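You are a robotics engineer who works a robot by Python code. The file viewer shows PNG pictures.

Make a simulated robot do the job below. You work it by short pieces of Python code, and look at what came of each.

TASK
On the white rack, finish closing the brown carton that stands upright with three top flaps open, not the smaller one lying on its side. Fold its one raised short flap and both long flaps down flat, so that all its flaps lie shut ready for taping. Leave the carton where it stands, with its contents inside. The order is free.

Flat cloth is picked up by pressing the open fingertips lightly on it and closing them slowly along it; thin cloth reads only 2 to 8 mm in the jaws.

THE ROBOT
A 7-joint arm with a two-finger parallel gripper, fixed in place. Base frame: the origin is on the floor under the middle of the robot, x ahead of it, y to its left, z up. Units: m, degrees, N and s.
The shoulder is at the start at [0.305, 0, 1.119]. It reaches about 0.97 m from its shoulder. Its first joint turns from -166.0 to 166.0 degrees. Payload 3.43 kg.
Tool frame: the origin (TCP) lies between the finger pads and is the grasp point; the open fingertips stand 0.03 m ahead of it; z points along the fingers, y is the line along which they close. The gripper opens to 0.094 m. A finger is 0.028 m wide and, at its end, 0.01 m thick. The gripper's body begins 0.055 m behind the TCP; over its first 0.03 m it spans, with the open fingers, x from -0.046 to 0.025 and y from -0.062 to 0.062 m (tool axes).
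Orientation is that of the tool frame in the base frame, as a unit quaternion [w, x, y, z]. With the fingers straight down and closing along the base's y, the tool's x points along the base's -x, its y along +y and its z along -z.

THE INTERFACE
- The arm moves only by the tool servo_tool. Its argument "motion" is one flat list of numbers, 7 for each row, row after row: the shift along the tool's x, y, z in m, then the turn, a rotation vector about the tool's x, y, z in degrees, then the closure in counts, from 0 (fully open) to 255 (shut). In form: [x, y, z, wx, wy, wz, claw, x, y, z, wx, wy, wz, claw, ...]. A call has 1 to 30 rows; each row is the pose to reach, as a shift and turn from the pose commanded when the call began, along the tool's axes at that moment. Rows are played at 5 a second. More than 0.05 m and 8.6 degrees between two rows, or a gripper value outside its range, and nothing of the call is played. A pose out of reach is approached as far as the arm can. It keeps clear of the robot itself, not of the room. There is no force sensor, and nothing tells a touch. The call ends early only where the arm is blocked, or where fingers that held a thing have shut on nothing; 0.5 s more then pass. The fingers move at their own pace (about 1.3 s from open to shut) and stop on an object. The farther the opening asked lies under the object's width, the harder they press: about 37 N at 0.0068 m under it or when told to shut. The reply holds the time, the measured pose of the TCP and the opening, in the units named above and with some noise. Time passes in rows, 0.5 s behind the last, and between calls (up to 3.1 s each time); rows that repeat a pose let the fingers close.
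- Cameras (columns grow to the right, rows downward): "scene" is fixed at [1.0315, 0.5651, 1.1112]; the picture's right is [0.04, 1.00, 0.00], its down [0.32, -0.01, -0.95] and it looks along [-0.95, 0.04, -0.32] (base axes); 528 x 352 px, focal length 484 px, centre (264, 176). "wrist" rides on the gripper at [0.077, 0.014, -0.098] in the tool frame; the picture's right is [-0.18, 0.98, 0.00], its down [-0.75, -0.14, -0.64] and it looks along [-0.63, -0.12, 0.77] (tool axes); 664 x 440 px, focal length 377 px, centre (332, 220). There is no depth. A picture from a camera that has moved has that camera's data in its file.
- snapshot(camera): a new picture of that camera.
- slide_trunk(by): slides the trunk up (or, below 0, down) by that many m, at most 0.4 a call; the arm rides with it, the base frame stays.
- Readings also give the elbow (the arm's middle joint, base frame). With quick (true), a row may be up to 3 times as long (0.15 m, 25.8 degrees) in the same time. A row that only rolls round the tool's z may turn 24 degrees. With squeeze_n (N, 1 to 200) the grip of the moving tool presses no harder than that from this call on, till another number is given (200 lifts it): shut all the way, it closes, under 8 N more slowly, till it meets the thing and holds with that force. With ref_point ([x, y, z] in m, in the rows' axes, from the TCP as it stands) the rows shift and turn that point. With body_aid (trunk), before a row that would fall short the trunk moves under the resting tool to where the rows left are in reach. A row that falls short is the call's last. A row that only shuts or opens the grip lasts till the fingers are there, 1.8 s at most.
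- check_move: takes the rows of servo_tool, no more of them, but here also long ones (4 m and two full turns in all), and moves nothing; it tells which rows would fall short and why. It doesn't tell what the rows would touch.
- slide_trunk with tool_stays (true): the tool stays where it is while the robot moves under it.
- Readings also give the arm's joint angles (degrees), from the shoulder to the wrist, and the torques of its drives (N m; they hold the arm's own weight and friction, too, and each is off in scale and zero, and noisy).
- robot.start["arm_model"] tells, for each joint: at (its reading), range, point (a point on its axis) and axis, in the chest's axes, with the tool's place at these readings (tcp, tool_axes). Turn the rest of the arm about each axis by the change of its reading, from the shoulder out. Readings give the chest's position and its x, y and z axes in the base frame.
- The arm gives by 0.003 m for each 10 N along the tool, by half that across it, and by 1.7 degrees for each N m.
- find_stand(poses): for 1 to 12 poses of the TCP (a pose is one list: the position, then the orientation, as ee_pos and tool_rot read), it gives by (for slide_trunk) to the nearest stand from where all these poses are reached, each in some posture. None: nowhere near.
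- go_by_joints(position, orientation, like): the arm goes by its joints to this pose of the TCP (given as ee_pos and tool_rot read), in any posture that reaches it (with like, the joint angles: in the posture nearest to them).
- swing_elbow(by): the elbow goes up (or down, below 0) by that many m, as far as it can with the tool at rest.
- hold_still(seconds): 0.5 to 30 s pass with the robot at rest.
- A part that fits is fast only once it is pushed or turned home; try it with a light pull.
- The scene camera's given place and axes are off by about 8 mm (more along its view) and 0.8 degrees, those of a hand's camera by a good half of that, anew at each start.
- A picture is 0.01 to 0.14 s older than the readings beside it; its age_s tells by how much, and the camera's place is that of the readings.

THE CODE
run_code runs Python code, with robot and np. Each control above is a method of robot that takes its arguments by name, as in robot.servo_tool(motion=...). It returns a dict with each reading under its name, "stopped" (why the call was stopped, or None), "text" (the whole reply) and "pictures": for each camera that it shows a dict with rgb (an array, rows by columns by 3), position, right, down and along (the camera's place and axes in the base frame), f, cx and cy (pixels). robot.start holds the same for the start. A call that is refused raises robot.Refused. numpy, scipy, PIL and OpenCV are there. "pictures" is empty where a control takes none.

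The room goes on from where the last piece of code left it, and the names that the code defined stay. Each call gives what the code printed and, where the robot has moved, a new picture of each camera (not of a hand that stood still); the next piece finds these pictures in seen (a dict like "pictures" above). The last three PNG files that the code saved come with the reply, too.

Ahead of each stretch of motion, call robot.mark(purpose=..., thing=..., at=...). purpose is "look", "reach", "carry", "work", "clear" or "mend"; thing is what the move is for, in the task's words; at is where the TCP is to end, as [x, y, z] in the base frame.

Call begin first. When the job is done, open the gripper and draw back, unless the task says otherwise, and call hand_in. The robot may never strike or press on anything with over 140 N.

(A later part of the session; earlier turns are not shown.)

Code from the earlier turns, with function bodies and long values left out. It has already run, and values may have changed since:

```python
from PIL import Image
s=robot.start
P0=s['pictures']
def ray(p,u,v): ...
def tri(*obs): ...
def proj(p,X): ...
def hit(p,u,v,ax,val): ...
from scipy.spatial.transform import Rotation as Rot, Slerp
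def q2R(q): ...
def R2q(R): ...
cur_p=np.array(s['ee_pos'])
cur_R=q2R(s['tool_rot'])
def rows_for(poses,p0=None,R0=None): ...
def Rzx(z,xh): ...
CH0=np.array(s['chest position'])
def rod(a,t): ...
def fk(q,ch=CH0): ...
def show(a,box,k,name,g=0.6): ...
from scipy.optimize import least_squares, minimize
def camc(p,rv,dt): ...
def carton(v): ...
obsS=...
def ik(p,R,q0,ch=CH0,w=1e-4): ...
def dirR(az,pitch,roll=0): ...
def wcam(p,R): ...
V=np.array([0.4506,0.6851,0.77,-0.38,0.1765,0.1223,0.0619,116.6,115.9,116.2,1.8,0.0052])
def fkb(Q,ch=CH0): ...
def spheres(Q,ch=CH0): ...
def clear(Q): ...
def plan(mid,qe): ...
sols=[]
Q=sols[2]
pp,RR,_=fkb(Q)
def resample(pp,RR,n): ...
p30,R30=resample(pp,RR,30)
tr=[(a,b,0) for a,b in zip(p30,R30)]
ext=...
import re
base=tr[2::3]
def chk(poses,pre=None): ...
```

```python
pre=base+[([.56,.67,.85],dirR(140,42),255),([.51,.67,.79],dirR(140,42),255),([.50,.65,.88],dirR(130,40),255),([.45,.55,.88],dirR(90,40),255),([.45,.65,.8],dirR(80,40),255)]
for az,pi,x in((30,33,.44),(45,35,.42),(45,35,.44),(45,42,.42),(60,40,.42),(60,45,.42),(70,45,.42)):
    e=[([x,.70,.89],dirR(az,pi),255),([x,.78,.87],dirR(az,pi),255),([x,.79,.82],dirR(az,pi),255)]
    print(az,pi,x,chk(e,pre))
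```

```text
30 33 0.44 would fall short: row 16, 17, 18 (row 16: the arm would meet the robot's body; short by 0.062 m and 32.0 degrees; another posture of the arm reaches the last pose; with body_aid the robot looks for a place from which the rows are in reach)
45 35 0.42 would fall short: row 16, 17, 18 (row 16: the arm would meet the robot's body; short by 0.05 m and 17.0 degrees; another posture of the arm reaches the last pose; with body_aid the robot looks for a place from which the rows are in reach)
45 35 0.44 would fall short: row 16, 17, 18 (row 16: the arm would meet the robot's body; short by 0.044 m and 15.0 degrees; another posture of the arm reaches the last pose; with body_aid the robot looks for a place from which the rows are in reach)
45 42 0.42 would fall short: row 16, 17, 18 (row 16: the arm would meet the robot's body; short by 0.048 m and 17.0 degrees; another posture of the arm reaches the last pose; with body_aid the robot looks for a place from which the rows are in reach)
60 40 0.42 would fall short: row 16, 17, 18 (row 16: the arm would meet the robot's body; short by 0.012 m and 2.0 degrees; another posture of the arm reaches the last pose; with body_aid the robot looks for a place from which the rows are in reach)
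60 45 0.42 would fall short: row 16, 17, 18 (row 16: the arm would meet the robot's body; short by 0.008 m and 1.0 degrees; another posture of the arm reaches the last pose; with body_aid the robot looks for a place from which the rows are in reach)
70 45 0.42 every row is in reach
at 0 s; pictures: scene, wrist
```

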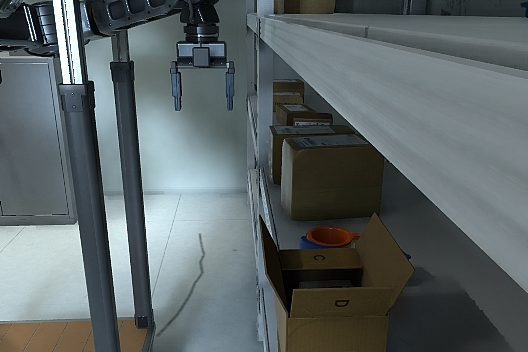

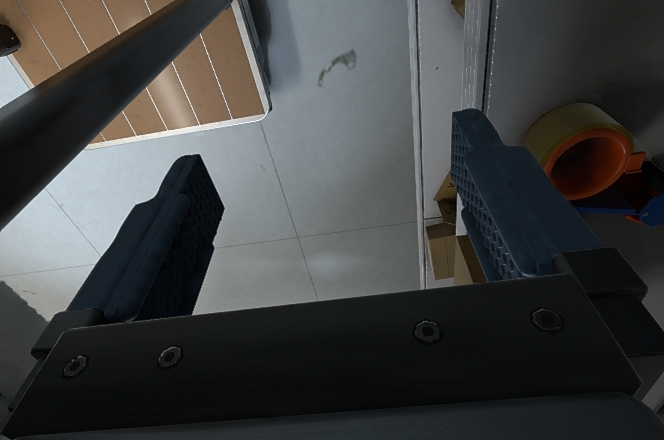

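```python
pG=np.array([0.52,0.545,0.915]);RG=dirR(100,25)
print({k:proj(wcam(pG,RG),v).round() for k,v in carton(V).items()})
Q,c=plan([-30,-60,-30,130,0,-70,60],[-70,30,0,100,40,-80,130]);d,dz,dy,pp,RR=clear(Q)
for i in list(range(0,50,5))+[49]:print(Q[i].round(),pp[i].round(2),RR[i][:,2].round(2),d[i].min().round(3))
pp[0]=cur_p
p30,R30=resample(pp,RR,30)
tr=[(a,b,0) for a,b in zip(p30,R30)];base=tr[2::3]
print(chk([],tr))
pre=base+[([.59,.65,.84],dirR(100,45),255),([.49,.70,.79],dirR(100,50),255),([.49,.65,.88],dirR(95,35),255),([.45,.55,.88],dirR(90,35),255),([.45,.65,.8],dirR(80,40),255)]
for az,pi,x in((45,42,.42),(60,45,.42),(70,45,.42),(90,45,.42),(110,45,.42)):
    e=[([x,.70,.88],dirR(az,30),255),([x,.78,.87],dirR(az,30),255),([x,.78,.82],dirR(az,pi),255)]
    print(az,pi,x,chk(e,pre))
```

```text
{'cpf': array([399., 202.]), 'cpb': array([403.,  78.]), 'Ap': array([395., 195.]), 'Bp': array([403.,  -8.]), 'cmf': array([185., 199.]), 'cmb': array([217.,  87.]), 'Am': array([129., 192.]), 'Bm': array([194.,  12.]), 'Df': array([442., 155.]), 'Cf': array([256., 195.]), 'Db': array([439.,  23.]), 'Cb': array([279.,  86.])}
[  20.  -84. -103.   98.  -85. -104.   64.] [0.06 0.5  0.96] [-0.  0. -1.] 0.02
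[  4. -75. -92. 103. -80. -95.  75.] [-0.01  0.41  0.83] [ 0.06 -0.02 -1.  ] 0.043
[-11. -74. -76. 108. -72. -84.  82.] [-0.04  0.31  0.73] [ 0.03 -0.04 -1.  ] 0.052
[-22. -74. -59. 111. -60. -71.  85.] [-0.05  0.21  0.64] [-0.04 -0.04 -1.  ] 0.045
[-28. -72. -42. 116. -41. -65.  79.] [0.   0.13 0.56] [-0.12 -0.06 -0.99] 0.044
[-28. -67. -28. 124. -18. -71.  68.] [0.1  0.1  0.54] [-0.21 -0.01 -0.98] 0.045
[-28. -55. -20. 131.   3. -81.  68.] [0.22 0.16 0.56] [-0.25  0.23 -0.94] 0.045
[-31. -36. -21. 133.  19. -88.  90.] [0.31 0.27 0.62] [-0.26  0.48 -0.84] 0.074
[-35. -14. -23. 131.  31. -89. 119.] [0.38 0.39 0.71] [-0.27  0.66 -0.7 ] 0.187
[-38.   6. -21. 126.  39. -85. 141.] [0.46 0.48 0.81] [-0.21  0.81 -0.55] 0.239
[-39.  21. -19. 119.  42. -80. 158.] [0.52 0.54 0.91] [-0.16  0.89 -0.42] 0.246
units 28.877772126373884
every row is in reach
45 42 0.42 would fall short: row 16, 17, 18 (row 16: the arm would meet the robot's body; short by 0.047 m and 18.0 degrees; another posture of the arm reaches the last pose; with body_aid the robot looks for a place from which the rows are in reach)
60 45 0.42 would fall short: row 16, 17, 18 (row 16: the arm would meet the robot's body; short by 0.015 m and 3.0 degrees; another posture of the arm reaches the last pose; with body_aid the robot looks for a place from which the rows are in reach)
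70 45 0.42 every row is in reach
90 45 0.42 every row is in reach
110 45 0.42 every row is in reach
at 0 s; pictures: scene, wrist
```

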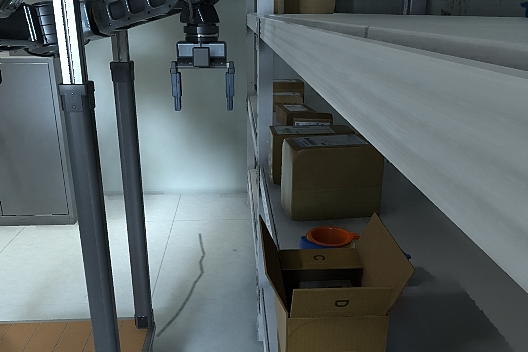

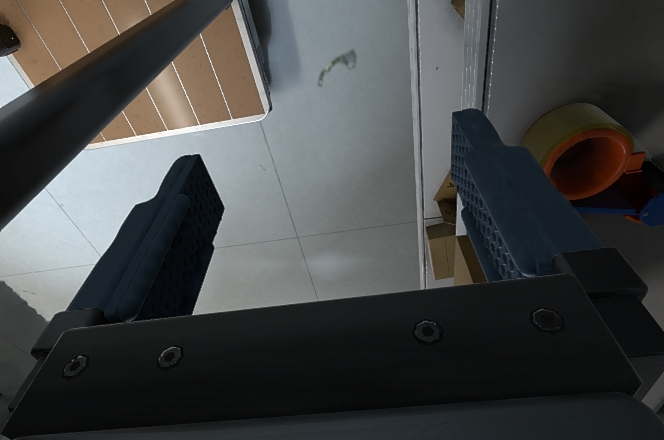

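```python
for ro in(-45,45,-90):
  for az,pi,x in((30,40,.44),(45,42,.42),(60,45,.42)):
    e=[([x,.70,.88],dirR(az,30,ro),255),([x,.78,.87],dirR(az,30,ro),255),([x,.78,.82],dirR(az,pi,ro),255)]
    print(ro,az,pi,x,chk(e,pre)[:150])
```

```text
-45 30 40 0.44 would fall short: row 17, 18 (row 17: the arm would meet the robot's body; short by 0.082 m and 0.0 degrees; another posture of the arm reaches the la
-45 45 42 0.42 every row is in reach
-45 60 45 0.42 every row is in reach
45 30 40 0.44 would fall short: row 16 (row 16: the arm would meet the robot's body; short by 0.063 m and 183.0 degrees; another posture of the arm reaches the last
45 45 42 0.42 would fall short: row 18 (row 18: the arm is stretched; short by 0.042 m and 297.0 degrees; another posture of the arm reaches the last pose; with bod
45 60 45 0.42 would fall short: row 16, 17, 18 (row 16: the arm would meet the robot's body; short by 0.06 m and 36.0 degrees; another posture of the arm reaches th
-90 30 40 0.44 every row is in reach
-90 45 42 0.42 every row is in reach
-90 60 45 0.42 every row is in reach
at 0 s; pictures: scene, wrist
```

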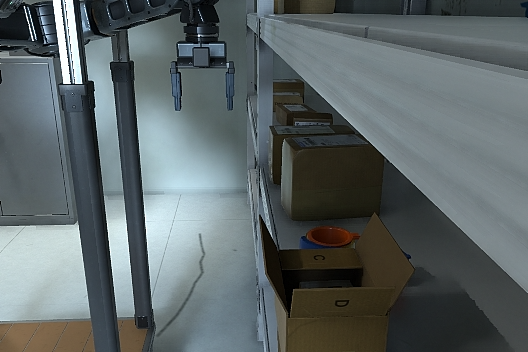

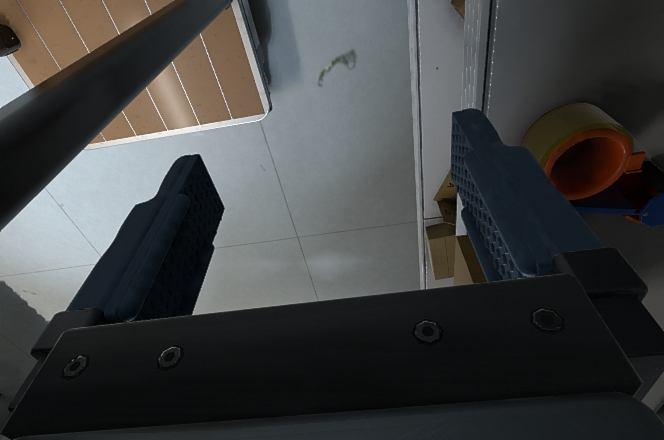

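```python
LOG=[]
def go(poses,**kw):
    global cur_p,cur_R,last
    r=robot.servo_tool(motion=rows_for(poses),**kw);last=r;LOG.append(r);print(r['text'])
    if r['stopped'] or np.linalg.norm(np.array(r['ee_pos'])-poses[-1][0])>.006:
        cur_p=np.array(r['ee_pos']);cur_R=q2R(r['tool_rot']);print('NOT AT GOAL')
    else: cur_p=np.array(poses[-1][0],float);cur_R=poses[-1][1]
    return r
robot.mark(purpose='reach',thing='raised short flap of the upright brown carton',at=[float(v) for v in p30[-1]])
r=go(tr)
```

```text
clock: 7.1
ee_pos: [0.518, 0.5439, 0.9159]
tool_rot: [-0.412, 0.543, 0.645, 0.345]
finger_gap: 0.0941
joint angles: [-13.9, 29.4, -52.2, 119.9, 45.9, -70.2, 169.5]
joint torques: [0.21, 15.04, 4.69, 6.17, 0.36, 1.1, -0.08]
elbow: [0.5124, 0.0816, 0.7791]
joints allow a turn about the tool's z of: [10.0, -360.0]
trunk travel left (down, up): [-0.234, 0.256]
chest position: [0.3063, 0.0013, 1.118]
chest axes: [[1.0, 0.0001, -0.0013], [-0.0001, 1.0, -0.0008], [0.0013, 0.0008, 1.0]]
at 7 s; pictures: scene, wrist
```

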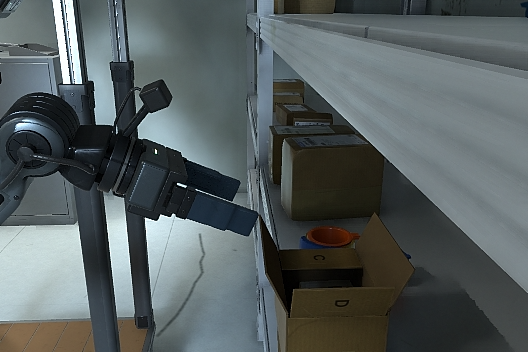

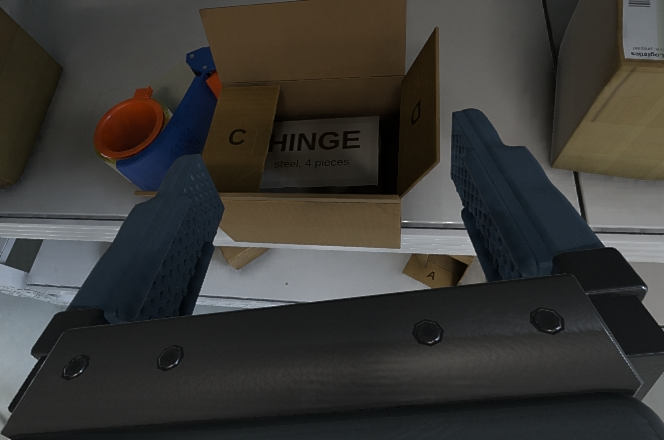

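```python
def avg(cam,n=4):
    ps=[robot.snapshot(camera=cam)['pictures'][cam] for i in range(n)]
    p=dict(ps[0]);p['rgb']=np.mean([a['rgb'].astype(float) for a in ps],0)
    for k in('position','right','down','along'):p[k]=np.mean([a[k] for a in ps],0)
    return p
W1=avg('wrist');S1=avg('scene')
print({k:v for k,v in W1.items() if k!='rgb'})
show(W1['rgb'],(170,0,470,260),5,'a.png')
show(S1['rgb'],(0,60,290,260),5,'b.png')
show(W1['rgb'],(0,0,664,320),2,'c.png')
```

```text
{'position': array([0.5421, 0.4912, 1.027 ]), 'right': array([ 0.9812,  0.0943, -0.1683]), 'down': array([ 0.0169, -0.911 , -0.412 ]), 'along': array([-0.1922,  0.4014, -0.8955]), 'f': 377.4, 'cx': 332.0, 'cy': 220.0, 'age_s': 0.118}
at 7 s; pictures: a.png, b.png, c.png
```

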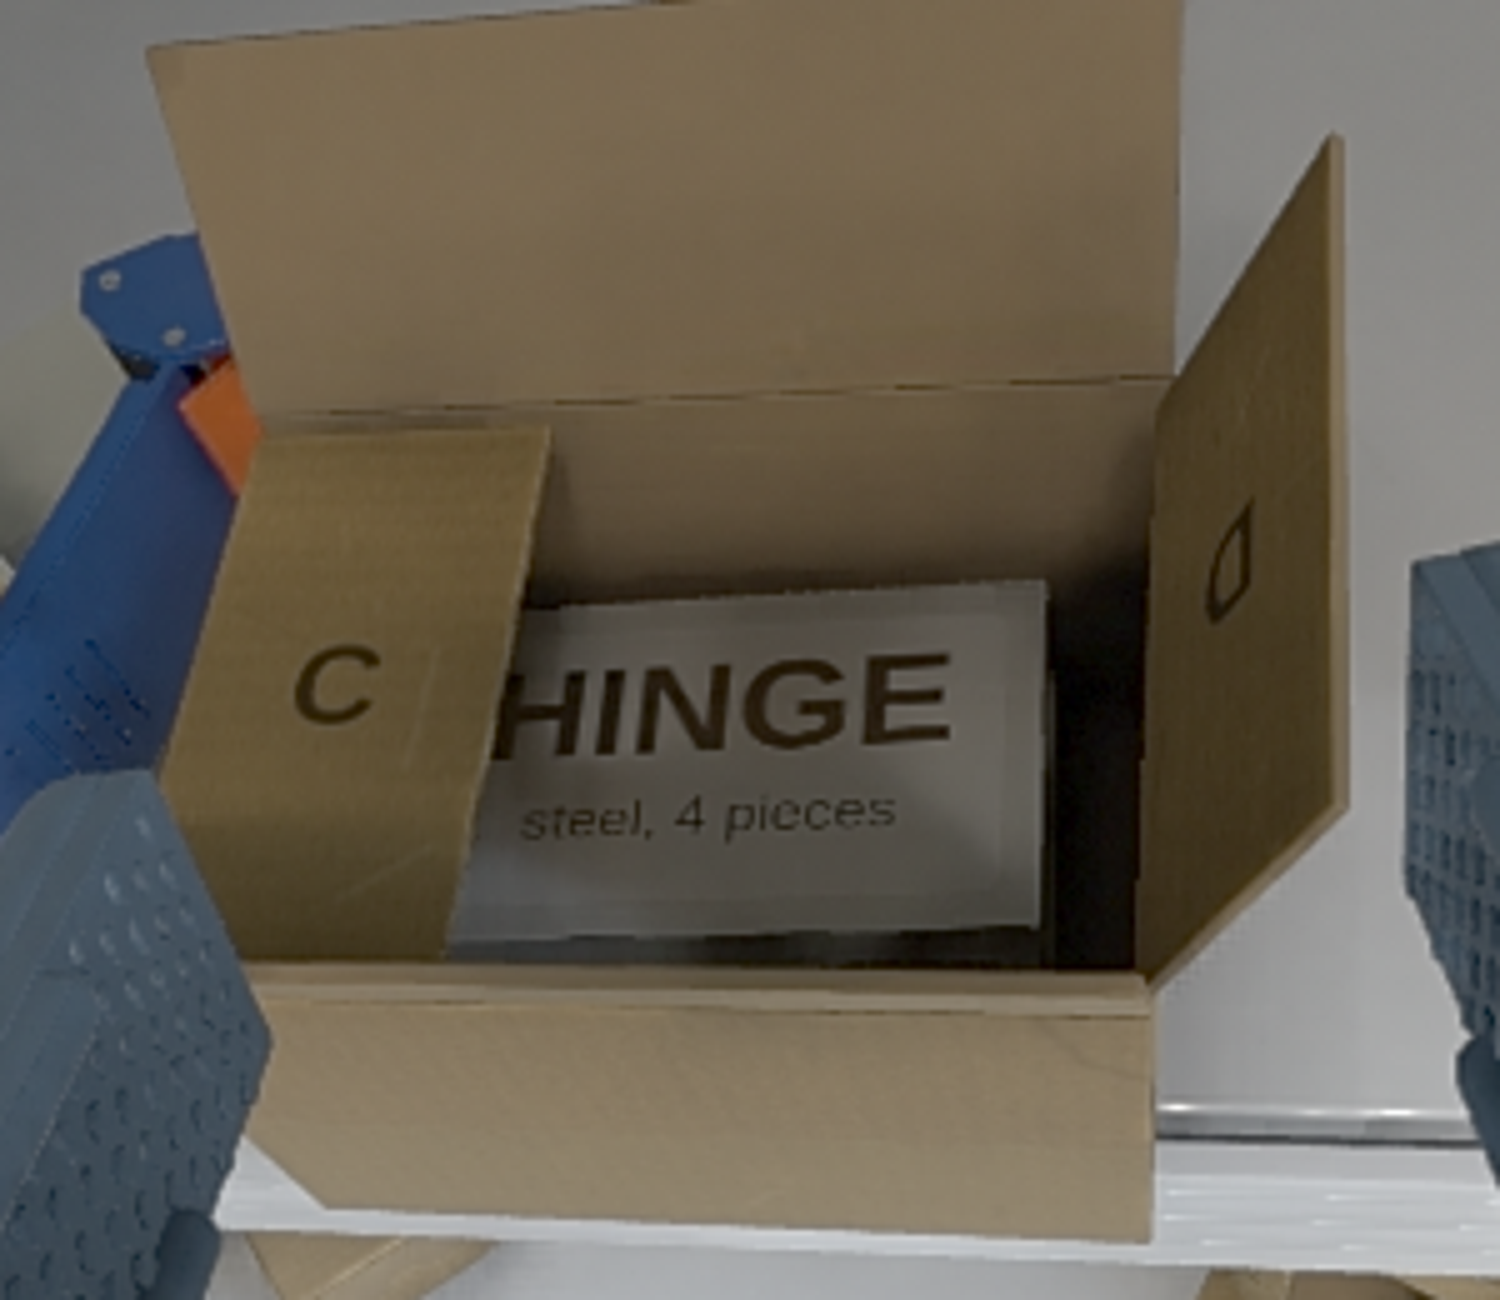

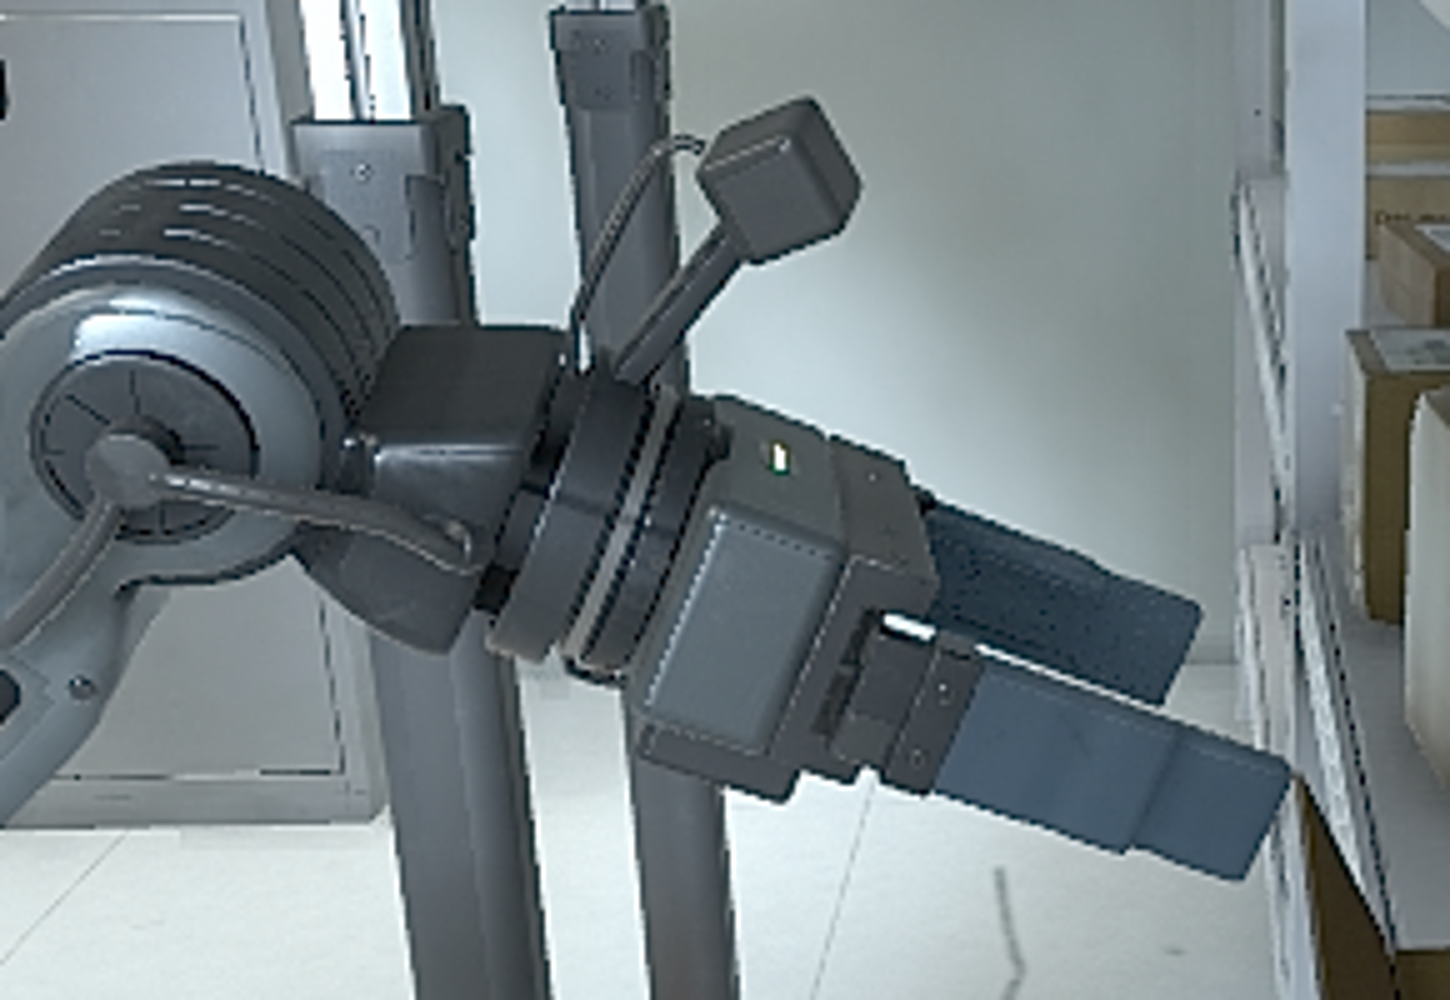

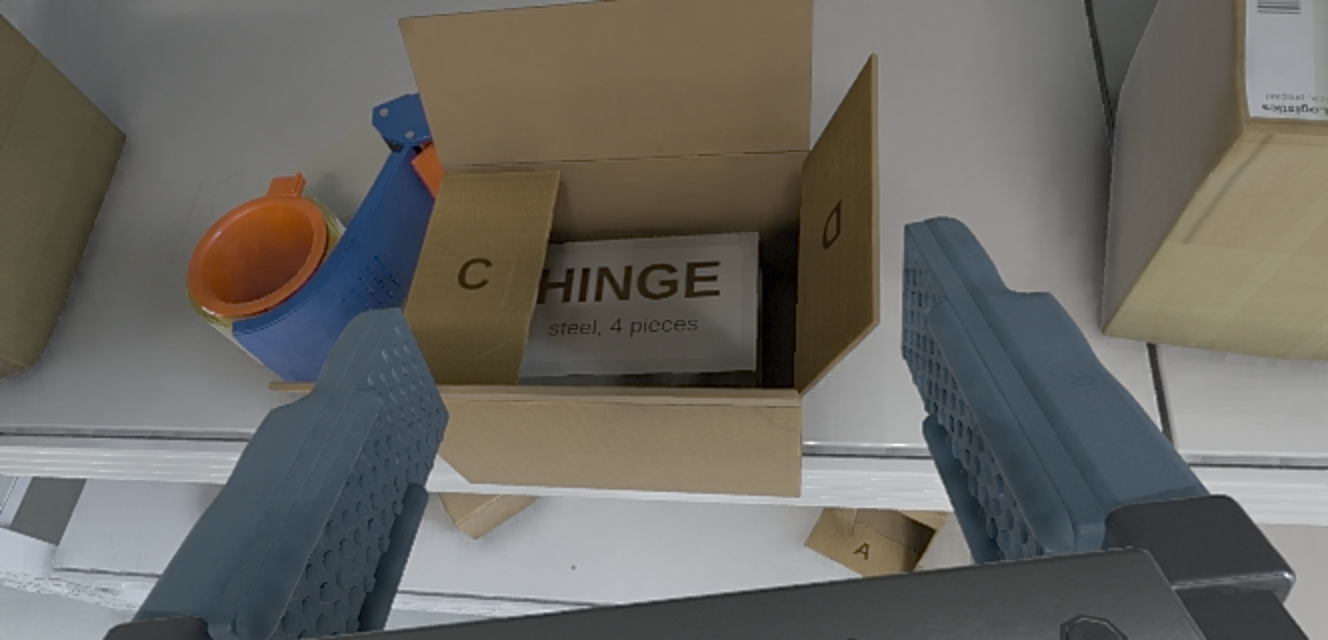

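```python
p1=np.array(last['ee_pos']);R1=q2R(last['tool_rot']);p00=np.array(s['ee_pos']);R00=q2R(s['tool_rot'])
def carton2(v,H):
    o=carton(v);cx,cy,zt,yaw,L,W,F,aA,aB,aD,aC,dh=v
    R=rod([0,0,1],np.radians(yaw));T=lambda a:np.array([cx,cy,zt])+R@np.array(a)
    for nx,sx in(('p',1),('m',-1)):
        o['hB'+nx]=T([sx*(L/2-.001),W/2-.003,dh]);o['hA'+nx]=T([sx*L/2,-W/2,dh]);o['bot'+nx]=T([sx*L/2,-W/2,-H])
    return o
obsW={'Bm':(199.4,9.4),'Db':(437.2,27),'Df':(438.2,161),'Cb':(280,85.6),'Ap':(399.2,196.4),'Am':(135.5,193),'hBp':(404.8,75.4),'hBm':(221.6,83.6),'hAp':(400.6,203.2),'botp':(400.2,248.4),'botm':(235.6,241.4)}
def wc(p,R,x): return camc(p,R@x[:3],R@x[3:6])
def res(z,pr=False):
    v=z[:12];H=z[12];xs=z[13:19];xw=z[19:25];ring=z[25:28]
    S=camc(P0['scene'],xs[:3],xs[3:]);Wa=wc(W1,R1,xw);Wb=wc(P0['wrist'],R00,xw);o=carton2(v,H)
    r={}
    for k,u in obsS.items():r['S'+k]=proj(S,o[k])-u
    for k,u in obsW.items():r['W'+k]=proj(Wa,o[k])-u
    for i,(t,u) in enumerate((([0,-.052,.03],(178,110.3)),([0,.052,.03],(230.2,109.8)))):r['f0%d'%i]=proj(S,p00+R00@(np.array(t)+[-.013,0,0]))-u
    for i,(t,u) in enumerate((([.0135,.056,.03],(258.2,213.6)),([-.0135,.056,.03],(248,236.6)),([.0135,-.047,.03],(240.6,182.4)),([-.0135,-.047,.03],(232,201.4)))):r['f1%d'%i]=proj(S,p1+R1@t)-u
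    for i,(t,u) in enumerate((([.013,-.047,.03],(199.5,154.5)),([-.013,-.047,.03],(224.5,207.5)),([.013,.047,.03],(452.5,112)),([-.013,.047,.03],(451.5,177.5)))):r['fw%d'%i]=(proj(Wa,p1+R1@t)-u)/2.5
    r['r0']=(proj(S,ring)-(330,235.8))/1.5;r['r1']=(proj(Wa,ring)-(130,126.5))/2;r['r2']=(proj(Wb,ring)-(588,164))/2
    if pr:print({k:a.round(1) for k,a in r.items()})
    return np.r_[np.concatenate(list(r.values())),xs[:3]/.01,xs[3:]/.007,xw[:3]/.006,xw[3:]/.004]
r=least_squares(res,np.r_[V,.1,np.zeros(12),.23,.73,.72]);z=r.x;res(z,True)
print(z[:13],'\n',np.degrees(z[13:16]),z[16:19],np.degrees(z[19:22]),z[22:25],z[25:])
print(np.sqrt(np.diag(np.linalg.inv(r.jac.T@r.jac)))[:13])
V=z[:12];H=z[12];SC=camc(P0['scene'],z[13:16],z[16:19]);XW=z[19:25];W1c=wc(W1,R1,XW);W0c=wc(P0['wrist'],R00,XW)
zs=V[2]-H
print('shelf edge',[hit(W1c,u,v,2,zs) for u,v in((425,222),(425,228),(50,217),(620,233))], hit(W0c,487,50,2,zs))
print('beam bottom',hit(W1c,425,254,2,zs-.06))
print('parcel',hit(W1c,552,166,2,zs),hit(W1c,622,62,1,hit(W1c,552,166,2,zs)[1]),hit(W1c,62,67,2,zs),hit(W1c,14,186,2,zs))
for y in(.63,.64,.65,.66):print(y,hit(SC,528,292,1,y),hit(SC,400,171.5,1,y),hit(SC,300,76.5,1,y))
print('content',tri((SC,299.5,282),(W1c,260,188)))
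```

```text
{'Scpf': array([0.3, 0.3]), 'Scpb': array([0.4, 0.1]), 'Scmf': array([-1.7,  0.7]), 'Scmb': array([-0.1,  0.8]), 'SDf': array([-0.2, -0.3]), 'SDb': array([-0.3, -0.8]), 'SAp': array([ 0.3, -0.7]), 'SAm': array([ 0.5, -0.1]), 'SBp': array([-0.7,  0.9]), 'SBm': array([0.7, 0.1]), 'SCb': array([ 0.9, -0.7]), 'WBm': array([0.3, 1.7]), 'WDb': array([ 0.3, -0.4]), 'WDf': array([0.3, 0.4]), 'WCb': array([ 1.8, -0.2]), 'WAp': array([-1.2,  0.8]), 'WAm': array([ 0. , -0.4]), 'WhBp': array([-0.2, -0.2]), 'WhBm': array([-2.1, -0.3]), 'WhAp': array([ 0.5, -2. ]), 'Wbotp': array([0.9, 0.4]), 'Wbotm': array([-0.6,  0.2]), 'f00': array([-0.1, -0.2]), 'f01': array([-0.1, -0.4]), 'f10': array([0. , 0.6]), 'f11': array([-0.1, -0.2]), 'f12': array([-0.2, -0.2]), 'f13': array([-0.2, -0.2]), 'fw0': array([ 0.3, -0. ]), 'fw1': array([ 0.1, -0.1]), 'fw2': array([0.1, 0.6]), 'fw3': array([-0.2, -1.1]), 'r0': array([1. , 0.5]), 'r1': array([-0.8,  0.5]), 'r2': array([-0.1,  0.3])}
[  0.4526   0.6841   0.7651  -0.364    0.1754   0.1249   0.0605 115.9144
 116.8751 113.4119   3.042    0.0082   0.0954] 
 [-0.1929  0.0135 -0.8499] [0.0048 0.0011 0.0062] [ 0.2071 -0.3293 -0.3135] [-0.0004  0.0014  0.0023] [0.233  0.7355 0.7224]
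[0.001  0.0013 0.0017 0.237  0.0014 0.0011 0.0007 0.6356 1.0676 0.5721
 1.1978 0.0007 0.0023]
shelf edge [array([0.5626, 0.6505, 0.6697]), array([0.5626, 0.644 , 0.6697]), array([0.1172, 0.6451, 0.6697]), array([0.735 , 0.6442, 0.6697])] [0.118  0.6423 0.6697]
beam bottom [0.566  0.6375 0.6097]
parcel [0.687  0.7155 0.6697] [0.6872 0.7155 0.8035] [0.0214 0.8954 0.6697] [0.0412 0.6877 0.6697]
0.63 [0.9461 0.63   1.058 ] [0.8578 0.63   1.0573] [0.5459 0.63   1.0553]
0.64 [0.9319 0.64   1.0487] [0.8299 0.64   1.0478] [0.4689 0.64   1.0456]
0.65 [0.9178 0.65   1.0394] [0.8019 0.65   1.0384] [0.392  0.65   1.0358]
0.66 [0.9037 0.66   1.0301] [0.7739 0.66   1.029 ] [0.3151 0.66   1.0261]
content (array([0.4107, 0.6524, 0.7361]), [np.float64(0.0008762750685547849), np.float64(0.0008762750685547965)])
at 7 s; pictures: none, as the robot has not moved
```

```python
import cv2, itertools
def boxpts(x,y,z,st=.005):
    g=[np.linspace(a,b,max(2,int((b-a)/st)+1)) for a,b in(x,y,z)]
    G=np.array(np.meshgrid(*g,indexing='ij')).reshape(3,-1).T
    m=np.zeros(len(G),bool)
    for k,(a,b) in enumerate((x,y,z)):m|=np.isclose(G[:,k],a)|np.isclose(G[:,k],b)
    return G[m]
def cyl(r,z0,z1):return np.array([[r*np.cos(a),r*np.sin(a),z] for a in np.linspace(0,6.283,24) for z in np.linspace(z0,z1,4)])
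TIP=boxpts((-.0135,.0135),(-.01,.01),(.01,.03),.002)
FING=boxpts((-.0155,.0155),(-.016,.016),(-.055,.01),.003)
BODY=np.vstack([boxpts((-.025,.025),(-.05,.05),(-.10,-.055)),boxpts((-.048,-.025),(-.017,.017),(-.10,-.063)),cyl(.035,-.135,-.1),cyl(.043,-.17,-.135),boxpts((.068,.105),(0,.033),(-.128,-.092),.01)])
def overlay(img,cam,sets,name,k=3,g=.6):
    a=cv2.resize((np.clip(np.array(img,float)/255,0,1)**g*255).astype(np.uint8),None,fx=k,fy=k,interpolation=cv2.INTER_CUBIC)
    for P,col in sets:
        for X in P:
            u=proj(cam,X)*k;cv2.circle(a,(int(u[0]),int(u[1])),1,col,-1)
    Image.fromarray(a).save(name)
overlay(S1['rgb'],SC,[(p1+BODY@R1.T,(255,0,0)),(p1+FING[::3]@R1.T,(0,255,0))],'a.png')
RC=rod([0,0,1],np.radians(V[3]));CC=V[:3].copy();L_,W_,F_=V[4:7];DH=.0065
def flapframe(n,phi):
    inw={'A':[0,1,0],'B':[0,-1,0],'D':[-1,0,0],'C':[1,0,0]}[n];inw=RC@np.array(inw,float);up=np.array([0,0,1.])
    lg=n in'AB';h=CC-inw*((W_ if lg else L_)/2-.0015)+up*(DH if lg else 0);a=np.radians(phi)
    er=inw*np.cos(a)+up*np.sin(a);en=-inw*np.sin(a)+up*np.cos(a)
    return h,er,en,np.cross(inw,up),(L_/2 if lg else W_/2-.004)
def dflap(P,n,phi):
    h,er,en,ea,hw=flapframe(n,phi);d=P-h
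    q=np.stack([abs(d@er-F_/2)-F_/2,abs(d@en)-.0015,abs(d@ea)-hw],1)
    return (np.linalg.norm(np.maximum(q,0),axis=1)+np.minimum(q.max(1),0))
def dbeam(P):return np.hypot(np.maximum(.637-P[:,1],0),np.maximum(1.044-P[:,2],0))
def beamclear(p,R):return min(dbeam(p+BODY@R.T).min(),dbeam((p-.205*R[:,2])[None])[0]-.052)
def lowpt(R): return R@np.array([-.0135,0,.03])
for az,pi,y in itertools.product((100,115,130),(45,52),(.685,.705)):
    R=dirR(az,pi);a=np.array([.55,y,.812])-lowpt(R);b=np.array([.488,y,.760])-lowpt(R)
    Hn=np.vstack([TIP,FING,BODY])
    print(az,pi,y,'beam %.3f'%beamclear(a,R),'A %.3f B %.3f'%(dflap(b+Hn@R.T,'A',116).min(),dflap(b+Hn@R.T,'B',116).min()))
```

```text
100 45 0.685 beam 0.036 A -0.001 B 0.039
100 45 0.705 beam 0.036 A -0.001 B 0.019
100 52 0.685 beam 0.035 A -0.001 B 0.036
100 52 0.705 beam 0.023 A 0.008 B 0.016
115 45 0.685 beam 0.036 A -0.001 B 0.038
115 45 0.705 beam 0.036 A -0.001 B 0.018
115 52 0.685 beam 0.031 A -0.001 B 0.035
115 52 0.705 beam 0.014 A 0.011 B 0.016
130 45 0.685 beam 0.036 A -0.001 B 0.038
130 45 0.705 beam 0.025 A 0.009 B 0.019
130 52 0.685 beam 0.015 A 0.003 B 0.036
130 52 0.705 beam -0.000 A 0.020 B 0.016
at 7 s; pictures: a.png
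```

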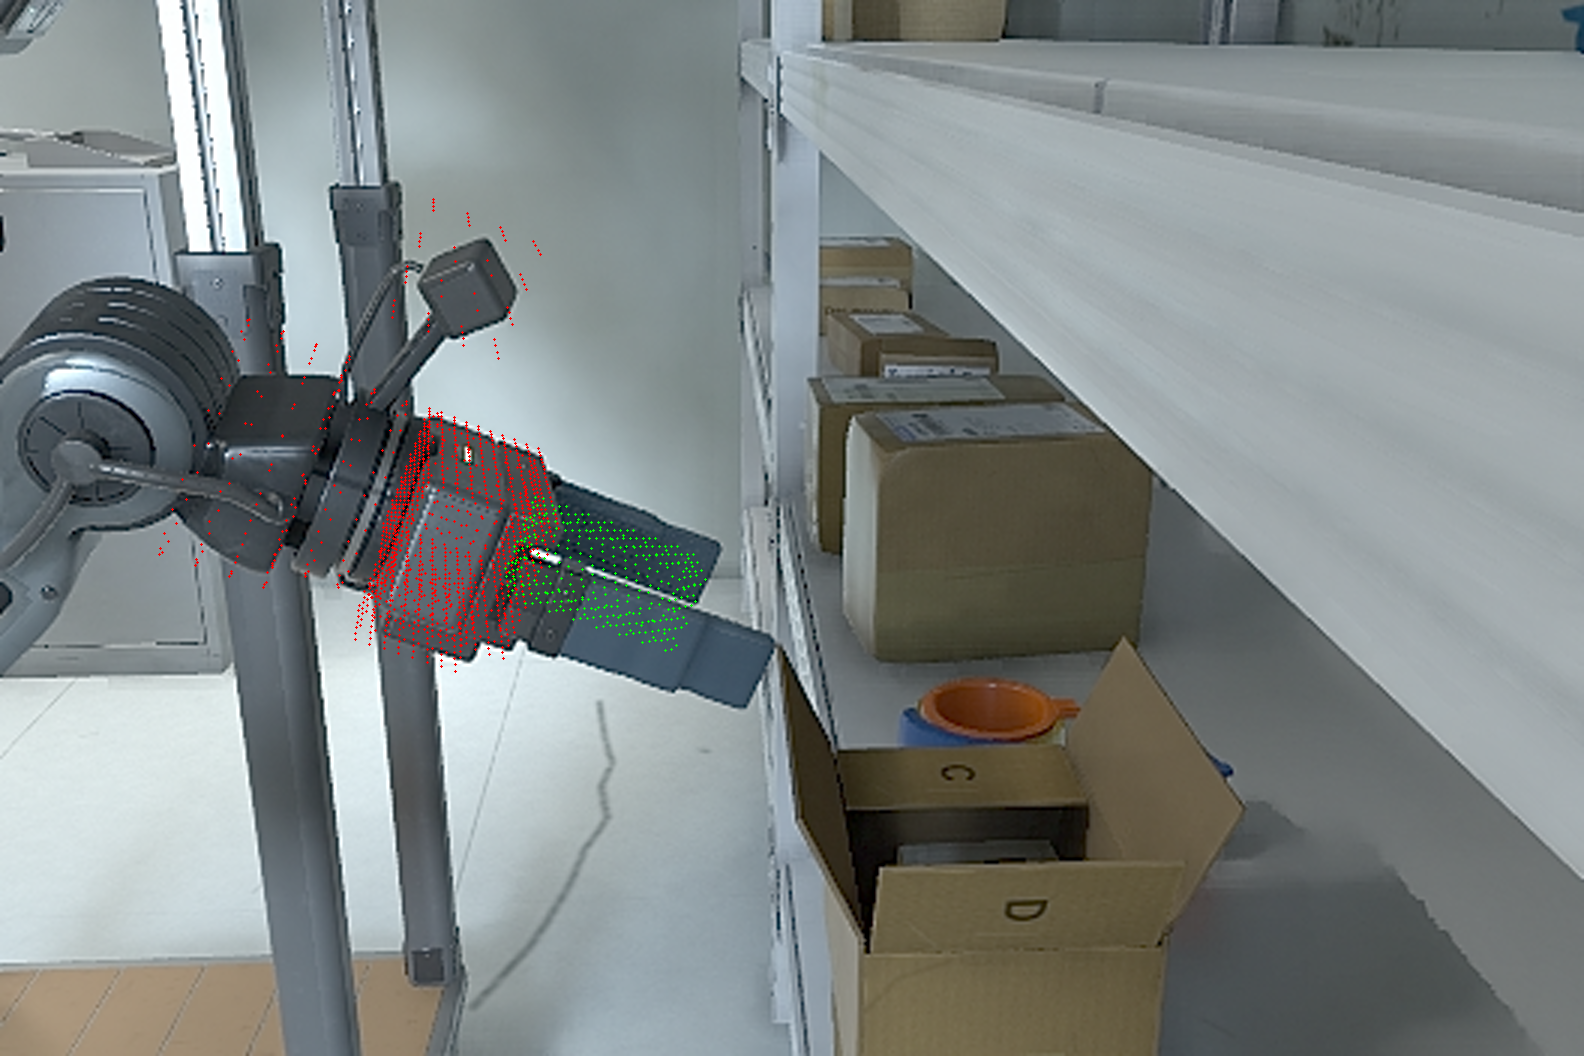

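```python
FT=np.vstack([TIP,FING]);HN=np.vstack([FT,BODY])
def touch(n,phi,R,r,a,gap=0,ref=(0,0,.03)):
    h,er,en,ea,hw=flapframe(n,phi);ea=ea*np.sign(ea.sum())
    p=h+er*r+ea*a+en*.05-R@np.array(ref);P=FT@R.T
    for i in range(60):
        d=dflap(p+P,n,phi).min()-gap
        if abs(d)<1e-4:break
        p=p-en*d
    return p
def report(poses,st,skip=''):
    for p,R,c in poses:
        print(p.round(3),'tip',(p+.03*R[:,2]).round(3),'beam %.3f'%beamclear(p,R),' '.join('%s %.3f/%.3f'%(n,dflap(p+FT@R.T,n,ph).min(),dflap(p+BODY@R.T,n,ph).min()) for n,ph in st.items()))
def bez(ctrl,R0,R1,n,c,ease=False):
    from scipy.special import comb
    ctrl=np.array(ctrl,float);m=len(ctrl)-1;sl=Slerp([0,1],Rot.from_matrix([R0,R1]));out=[]
    for t in np.linspace(0,1,n+1)[1:]:
        if ease:t=.5*t+.5*t*t*(3-2*t)
        out.append((sum(comb(m,i)*t**i*(1-t)**(m-i)*ctrl[i] for i in range(m+1)),sl(min(t,1)).as_matrix(),c))
    return out
arcD=[]
for ph in(116,106,96,86,76,66,56,46,36,26,16,7,-1,-7):
    u=(116-ph)/123;R=dirR(110,np.interp(ph,[-7,40,116],[56,51,42]),-8)
    arcD.append((touch('D',ph,R,np.interp(ph,[0,90],[.05,.046]),-.012+.022*u,ref=(-.0135,0,.03)),R,255))
a0=arcD[0][0]
appD=bez([cur_p,[.60,.56,.88],a0+[.05,-.005,0],a0],cur_R,arcD[0][1],10,255,True)
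PD=appD+arcD[1:]
report(PD,{'A':116,'B':116,'D':114})
print(chk(PD,[]))
```

```text
[0.535 0.549 0.908] tip [0.53  0.575 0.895] beam 0.118 A 0.062/0.134 B 0.203/0.285 D 0.084/0.158
[0.553 0.557 0.898] tip [0.548 0.583 0.884] beam 0.107 A 0.050/0.126 B 0.192/0.275 D 0.069/0.149
[0.572 0.569 0.885] tip [0.567 0.595 0.87 ] beam 0.092 A 0.039/0.113 B 0.177/0.261 D 0.053/0.136
[0.589 0.586 0.871] tip [0.583 0.611 0.855] beam 0.075 A 0.040/0.096 B 0.159/0.243 D 0.035/0.119
[0.602 0.605 0.857] tip [0.595 0.629 0.84 ] beam 0.064 A 0.049/0.079 B 0.140/0.222 D 0.026/0.099
[0.608 0.624 0.844] tip [0.601 0.647 0.827] beam 0.058 A 0.058/0.064 B 0.121/0.201 D 0.028/0.080
[0.608 0.639 0.834] tip [0.601 0.662 0.816] beam 0.053 A 0.062/0.053 B 0.104/0.183 D 0.024/0.063
[0.603 0.65  0.828] tip [0.596 0.672 0.809] beam 0.052 A 0.060/0.043 B 0.091/0.169 D 0.017/0.051
[0.594 0.656 0.825] tip [0.587 0.677 0.806] beam 0.053 A 0.056/0.035 B 0.081/0.159 D 0.010/0.044
[0.586 0.658 0.825] tip [0.578 0.679 0.805] beam 0.053 A 0.050/0.029 B 0.076/0.154 D 0.002/0.041
[0.578 0.66  0.833] tip [0.57  0.681 0.812] beam 0.044 A 0.047/0.028 B 0.075/0.151 D -0.001/0.043
[0.566 0.663 0.839] tip [0.559 0.683 0.818] beam 0.038 A 0.044/0.030 B 0.071/0.147 D -0.001/0.044
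[0.554 0.665 0.843] tip [0.547 0.685 0.822] beam 0.034 A 0.043/0.034 B 0.068/0.142 D -0.001/0.046
[0.543 0.668 0.845] tip [0.536 0.687 0.823] beam 0.032 A 0.044/0.036 B 0.065/0.137 D 0.008/0.047
[0.531 0.67  0.844] tip [0.525 0.689 0.822] beam 0.032 A 0.046/0.032 B 0.063/0.130 D 0.014/0.045
[0.521 0.673 0.841] tip [0.515 0.691 0.818] beam 0.035 A 0.047/0.030 B 0.059/0.123 D 0.022/0.042
[0.513 0.675 0.837] tip [0.506 0.693 0.814] beam 0.039 A 0.047/0.027 B 0.055/0.117 D 0.028/0.038
[0.505 0.678 0.831] tip [0.499 0.695 0.808] beam 0.043 A 0.046/0.023 B 0.051/0.109 D 0.033/0.034
[0.498 0.68  0.824] tip [0.492 0.697 0.8  ] beam 0.042 A 0.045/0.018 B 0.045/0.102 D 0.036/0.031
[0.493 0.682 0.815] tip [0.487 0.699 0.791] beam 0.042 A 0.043/0.013 B 0.039/0.094 D 0.037/0.028
[0.49  0.685 0.807] tip [0.484 0.701 0.782] beam 0.043 A 0.041/0.010 B 0.034/0.087 D 0.036/0.021
[0.489 0.686 0.799] tip [0.483 0.702 0.774] beam 0.045 A 0.040/0.009 B 0.029/0.081 D 0.034/0.015
[0.489 0.688 0.793] tip [0.483 0.704 0.768] beam 0.047 A 0.040/0.008 B 0.026/0.076 D 0.032/0.011
every row is in reach
at 7 s; pictures: scene, wrist
```

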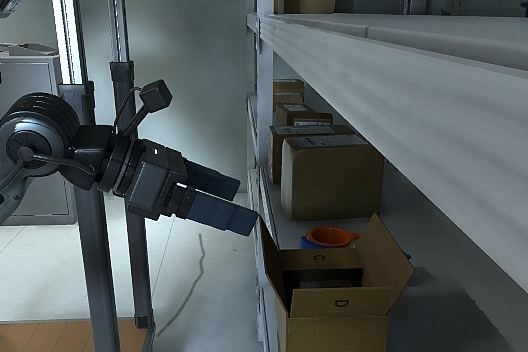

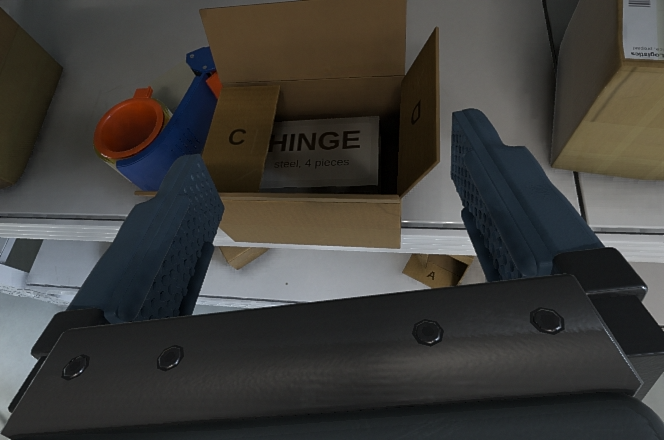

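```python
arcD=[]
for ph in(116,106,96,86,76,66,56,46,36,26,16,7,-1,-7):
    u=(116-ph)/123;R=dirR(110,np.interp(ph,[-7,40,116],[57,51,42]),-8)
    arcD.append((touch('D',ph,R,np.interp(ph,[0,90],[.05,.046]),-.012+.026*u,ref=(-.0135,0,.03)),R,255))
a0=arcD[0][0]
appD=bez([cur_p,[.60,.56,.89],a0+[.05,-.005,0],a0],cur_R,arcD[0][1],14,255,True)
robot.mark(purpose='reach',thing='raised short flap of the upright brown carton',at=a0.tolist())
r=go(appD[:-1])
robot.mark(purpose='work',thing='raised short flap of the upright brown carton',at=arcD[-1][0].tolist())
if not r['stopped']: r=go(arcD)
```

```text
clock: 10.1
ee_pos: [0.5913, 0.6543, 0.8261]
tool_rot: [-0.319, 0.474, 0.779, 0.259]
finger_gap: 0.0001
joint angles: [-26.4, 48.4, -52.6, 80.9, 60.6, -66.2, 145.0]
joint torques: [-0.18, 22.8, 6.94, 6.38, 0.46, 0.81, 0.04]
elbow: [0.5766, 0.1679, 0.8717]
joints allow a turn about the tool's z of: [30.0, -320.0]
trunk travel left (down, up): [-0.234, 0.256]
chest position: [0.3064, 0.0015, 1.1181]
chest axes: [[1.0, -0.0001, -0.0015], [0.0001, 1.0, -0.001], [0.0015, 0.001, 1.0]]
clock: 13.2
ee_pos: [0.4885, 0.6929, 0.7939]
tool_rot: [-0.221, 0.494, 0.821, 0.18]
finger_gap: 0.0001
joint angles: [-38.3, 53.7, -58.8, 77.0, 52.3, -73.3, 160.3]
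joint torques: [0.43, 22.72, 7.89, 6.5, 0.29, 0.58, -0.15]
elbow: [0.5514, 0.2349, 0.9005]
joints allow a turn about the tool's z of: [20.0, -340.0]
trunk travel left (down, up): [-0.234, 0.256]
chest position: [0.3063, 0.0018, 1.118]
chest axes: [[1.0, 0.0, -0.0013], [0.0, 1.0, -0.0013], [0.0013, 0.0013, 1.0]]
at 13 s; pictures: scene, wrist
```

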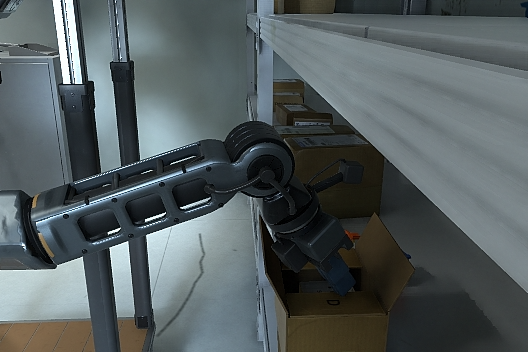

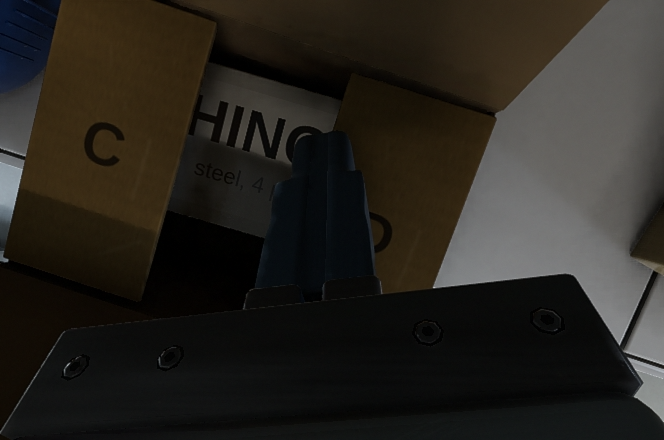

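```python
def flapline(n,ph):
    h,er,en,ea,hw=flapframe(n,ph);h=h+en*.0015
    c=[h-ea*hw,h-ea*hw+er*F_,h+ea*hw+er*F_,h+ea*hw,h-ea*hw]
    return np.vstack([np.linspace(c[i],c[i+1],25) for i in range(4)])
def look(st,nw=3):
    global Wn,Sn,Wnc
    Wn=avg('wrist',nw);Sn=avg('scene',4);Wnc=wc(Wn,q2R(last['tool_rot']),XW)
    sets=[(flapline(n,ph),(255,0,0)) for n,ph in st]
    overlay(Wn['rgb'],Wnc,sets,'a.png',2,.5)
    overlay(Sn['rgb'],SC,sets,'b.png',8,.5);Image.open('b.png').crop((245*8,200*8,425*8,352*8)).save('b.png')
look([('D',-7),('C',2)])
```

```text
at 13 s; pictures: a.png, b.png
```

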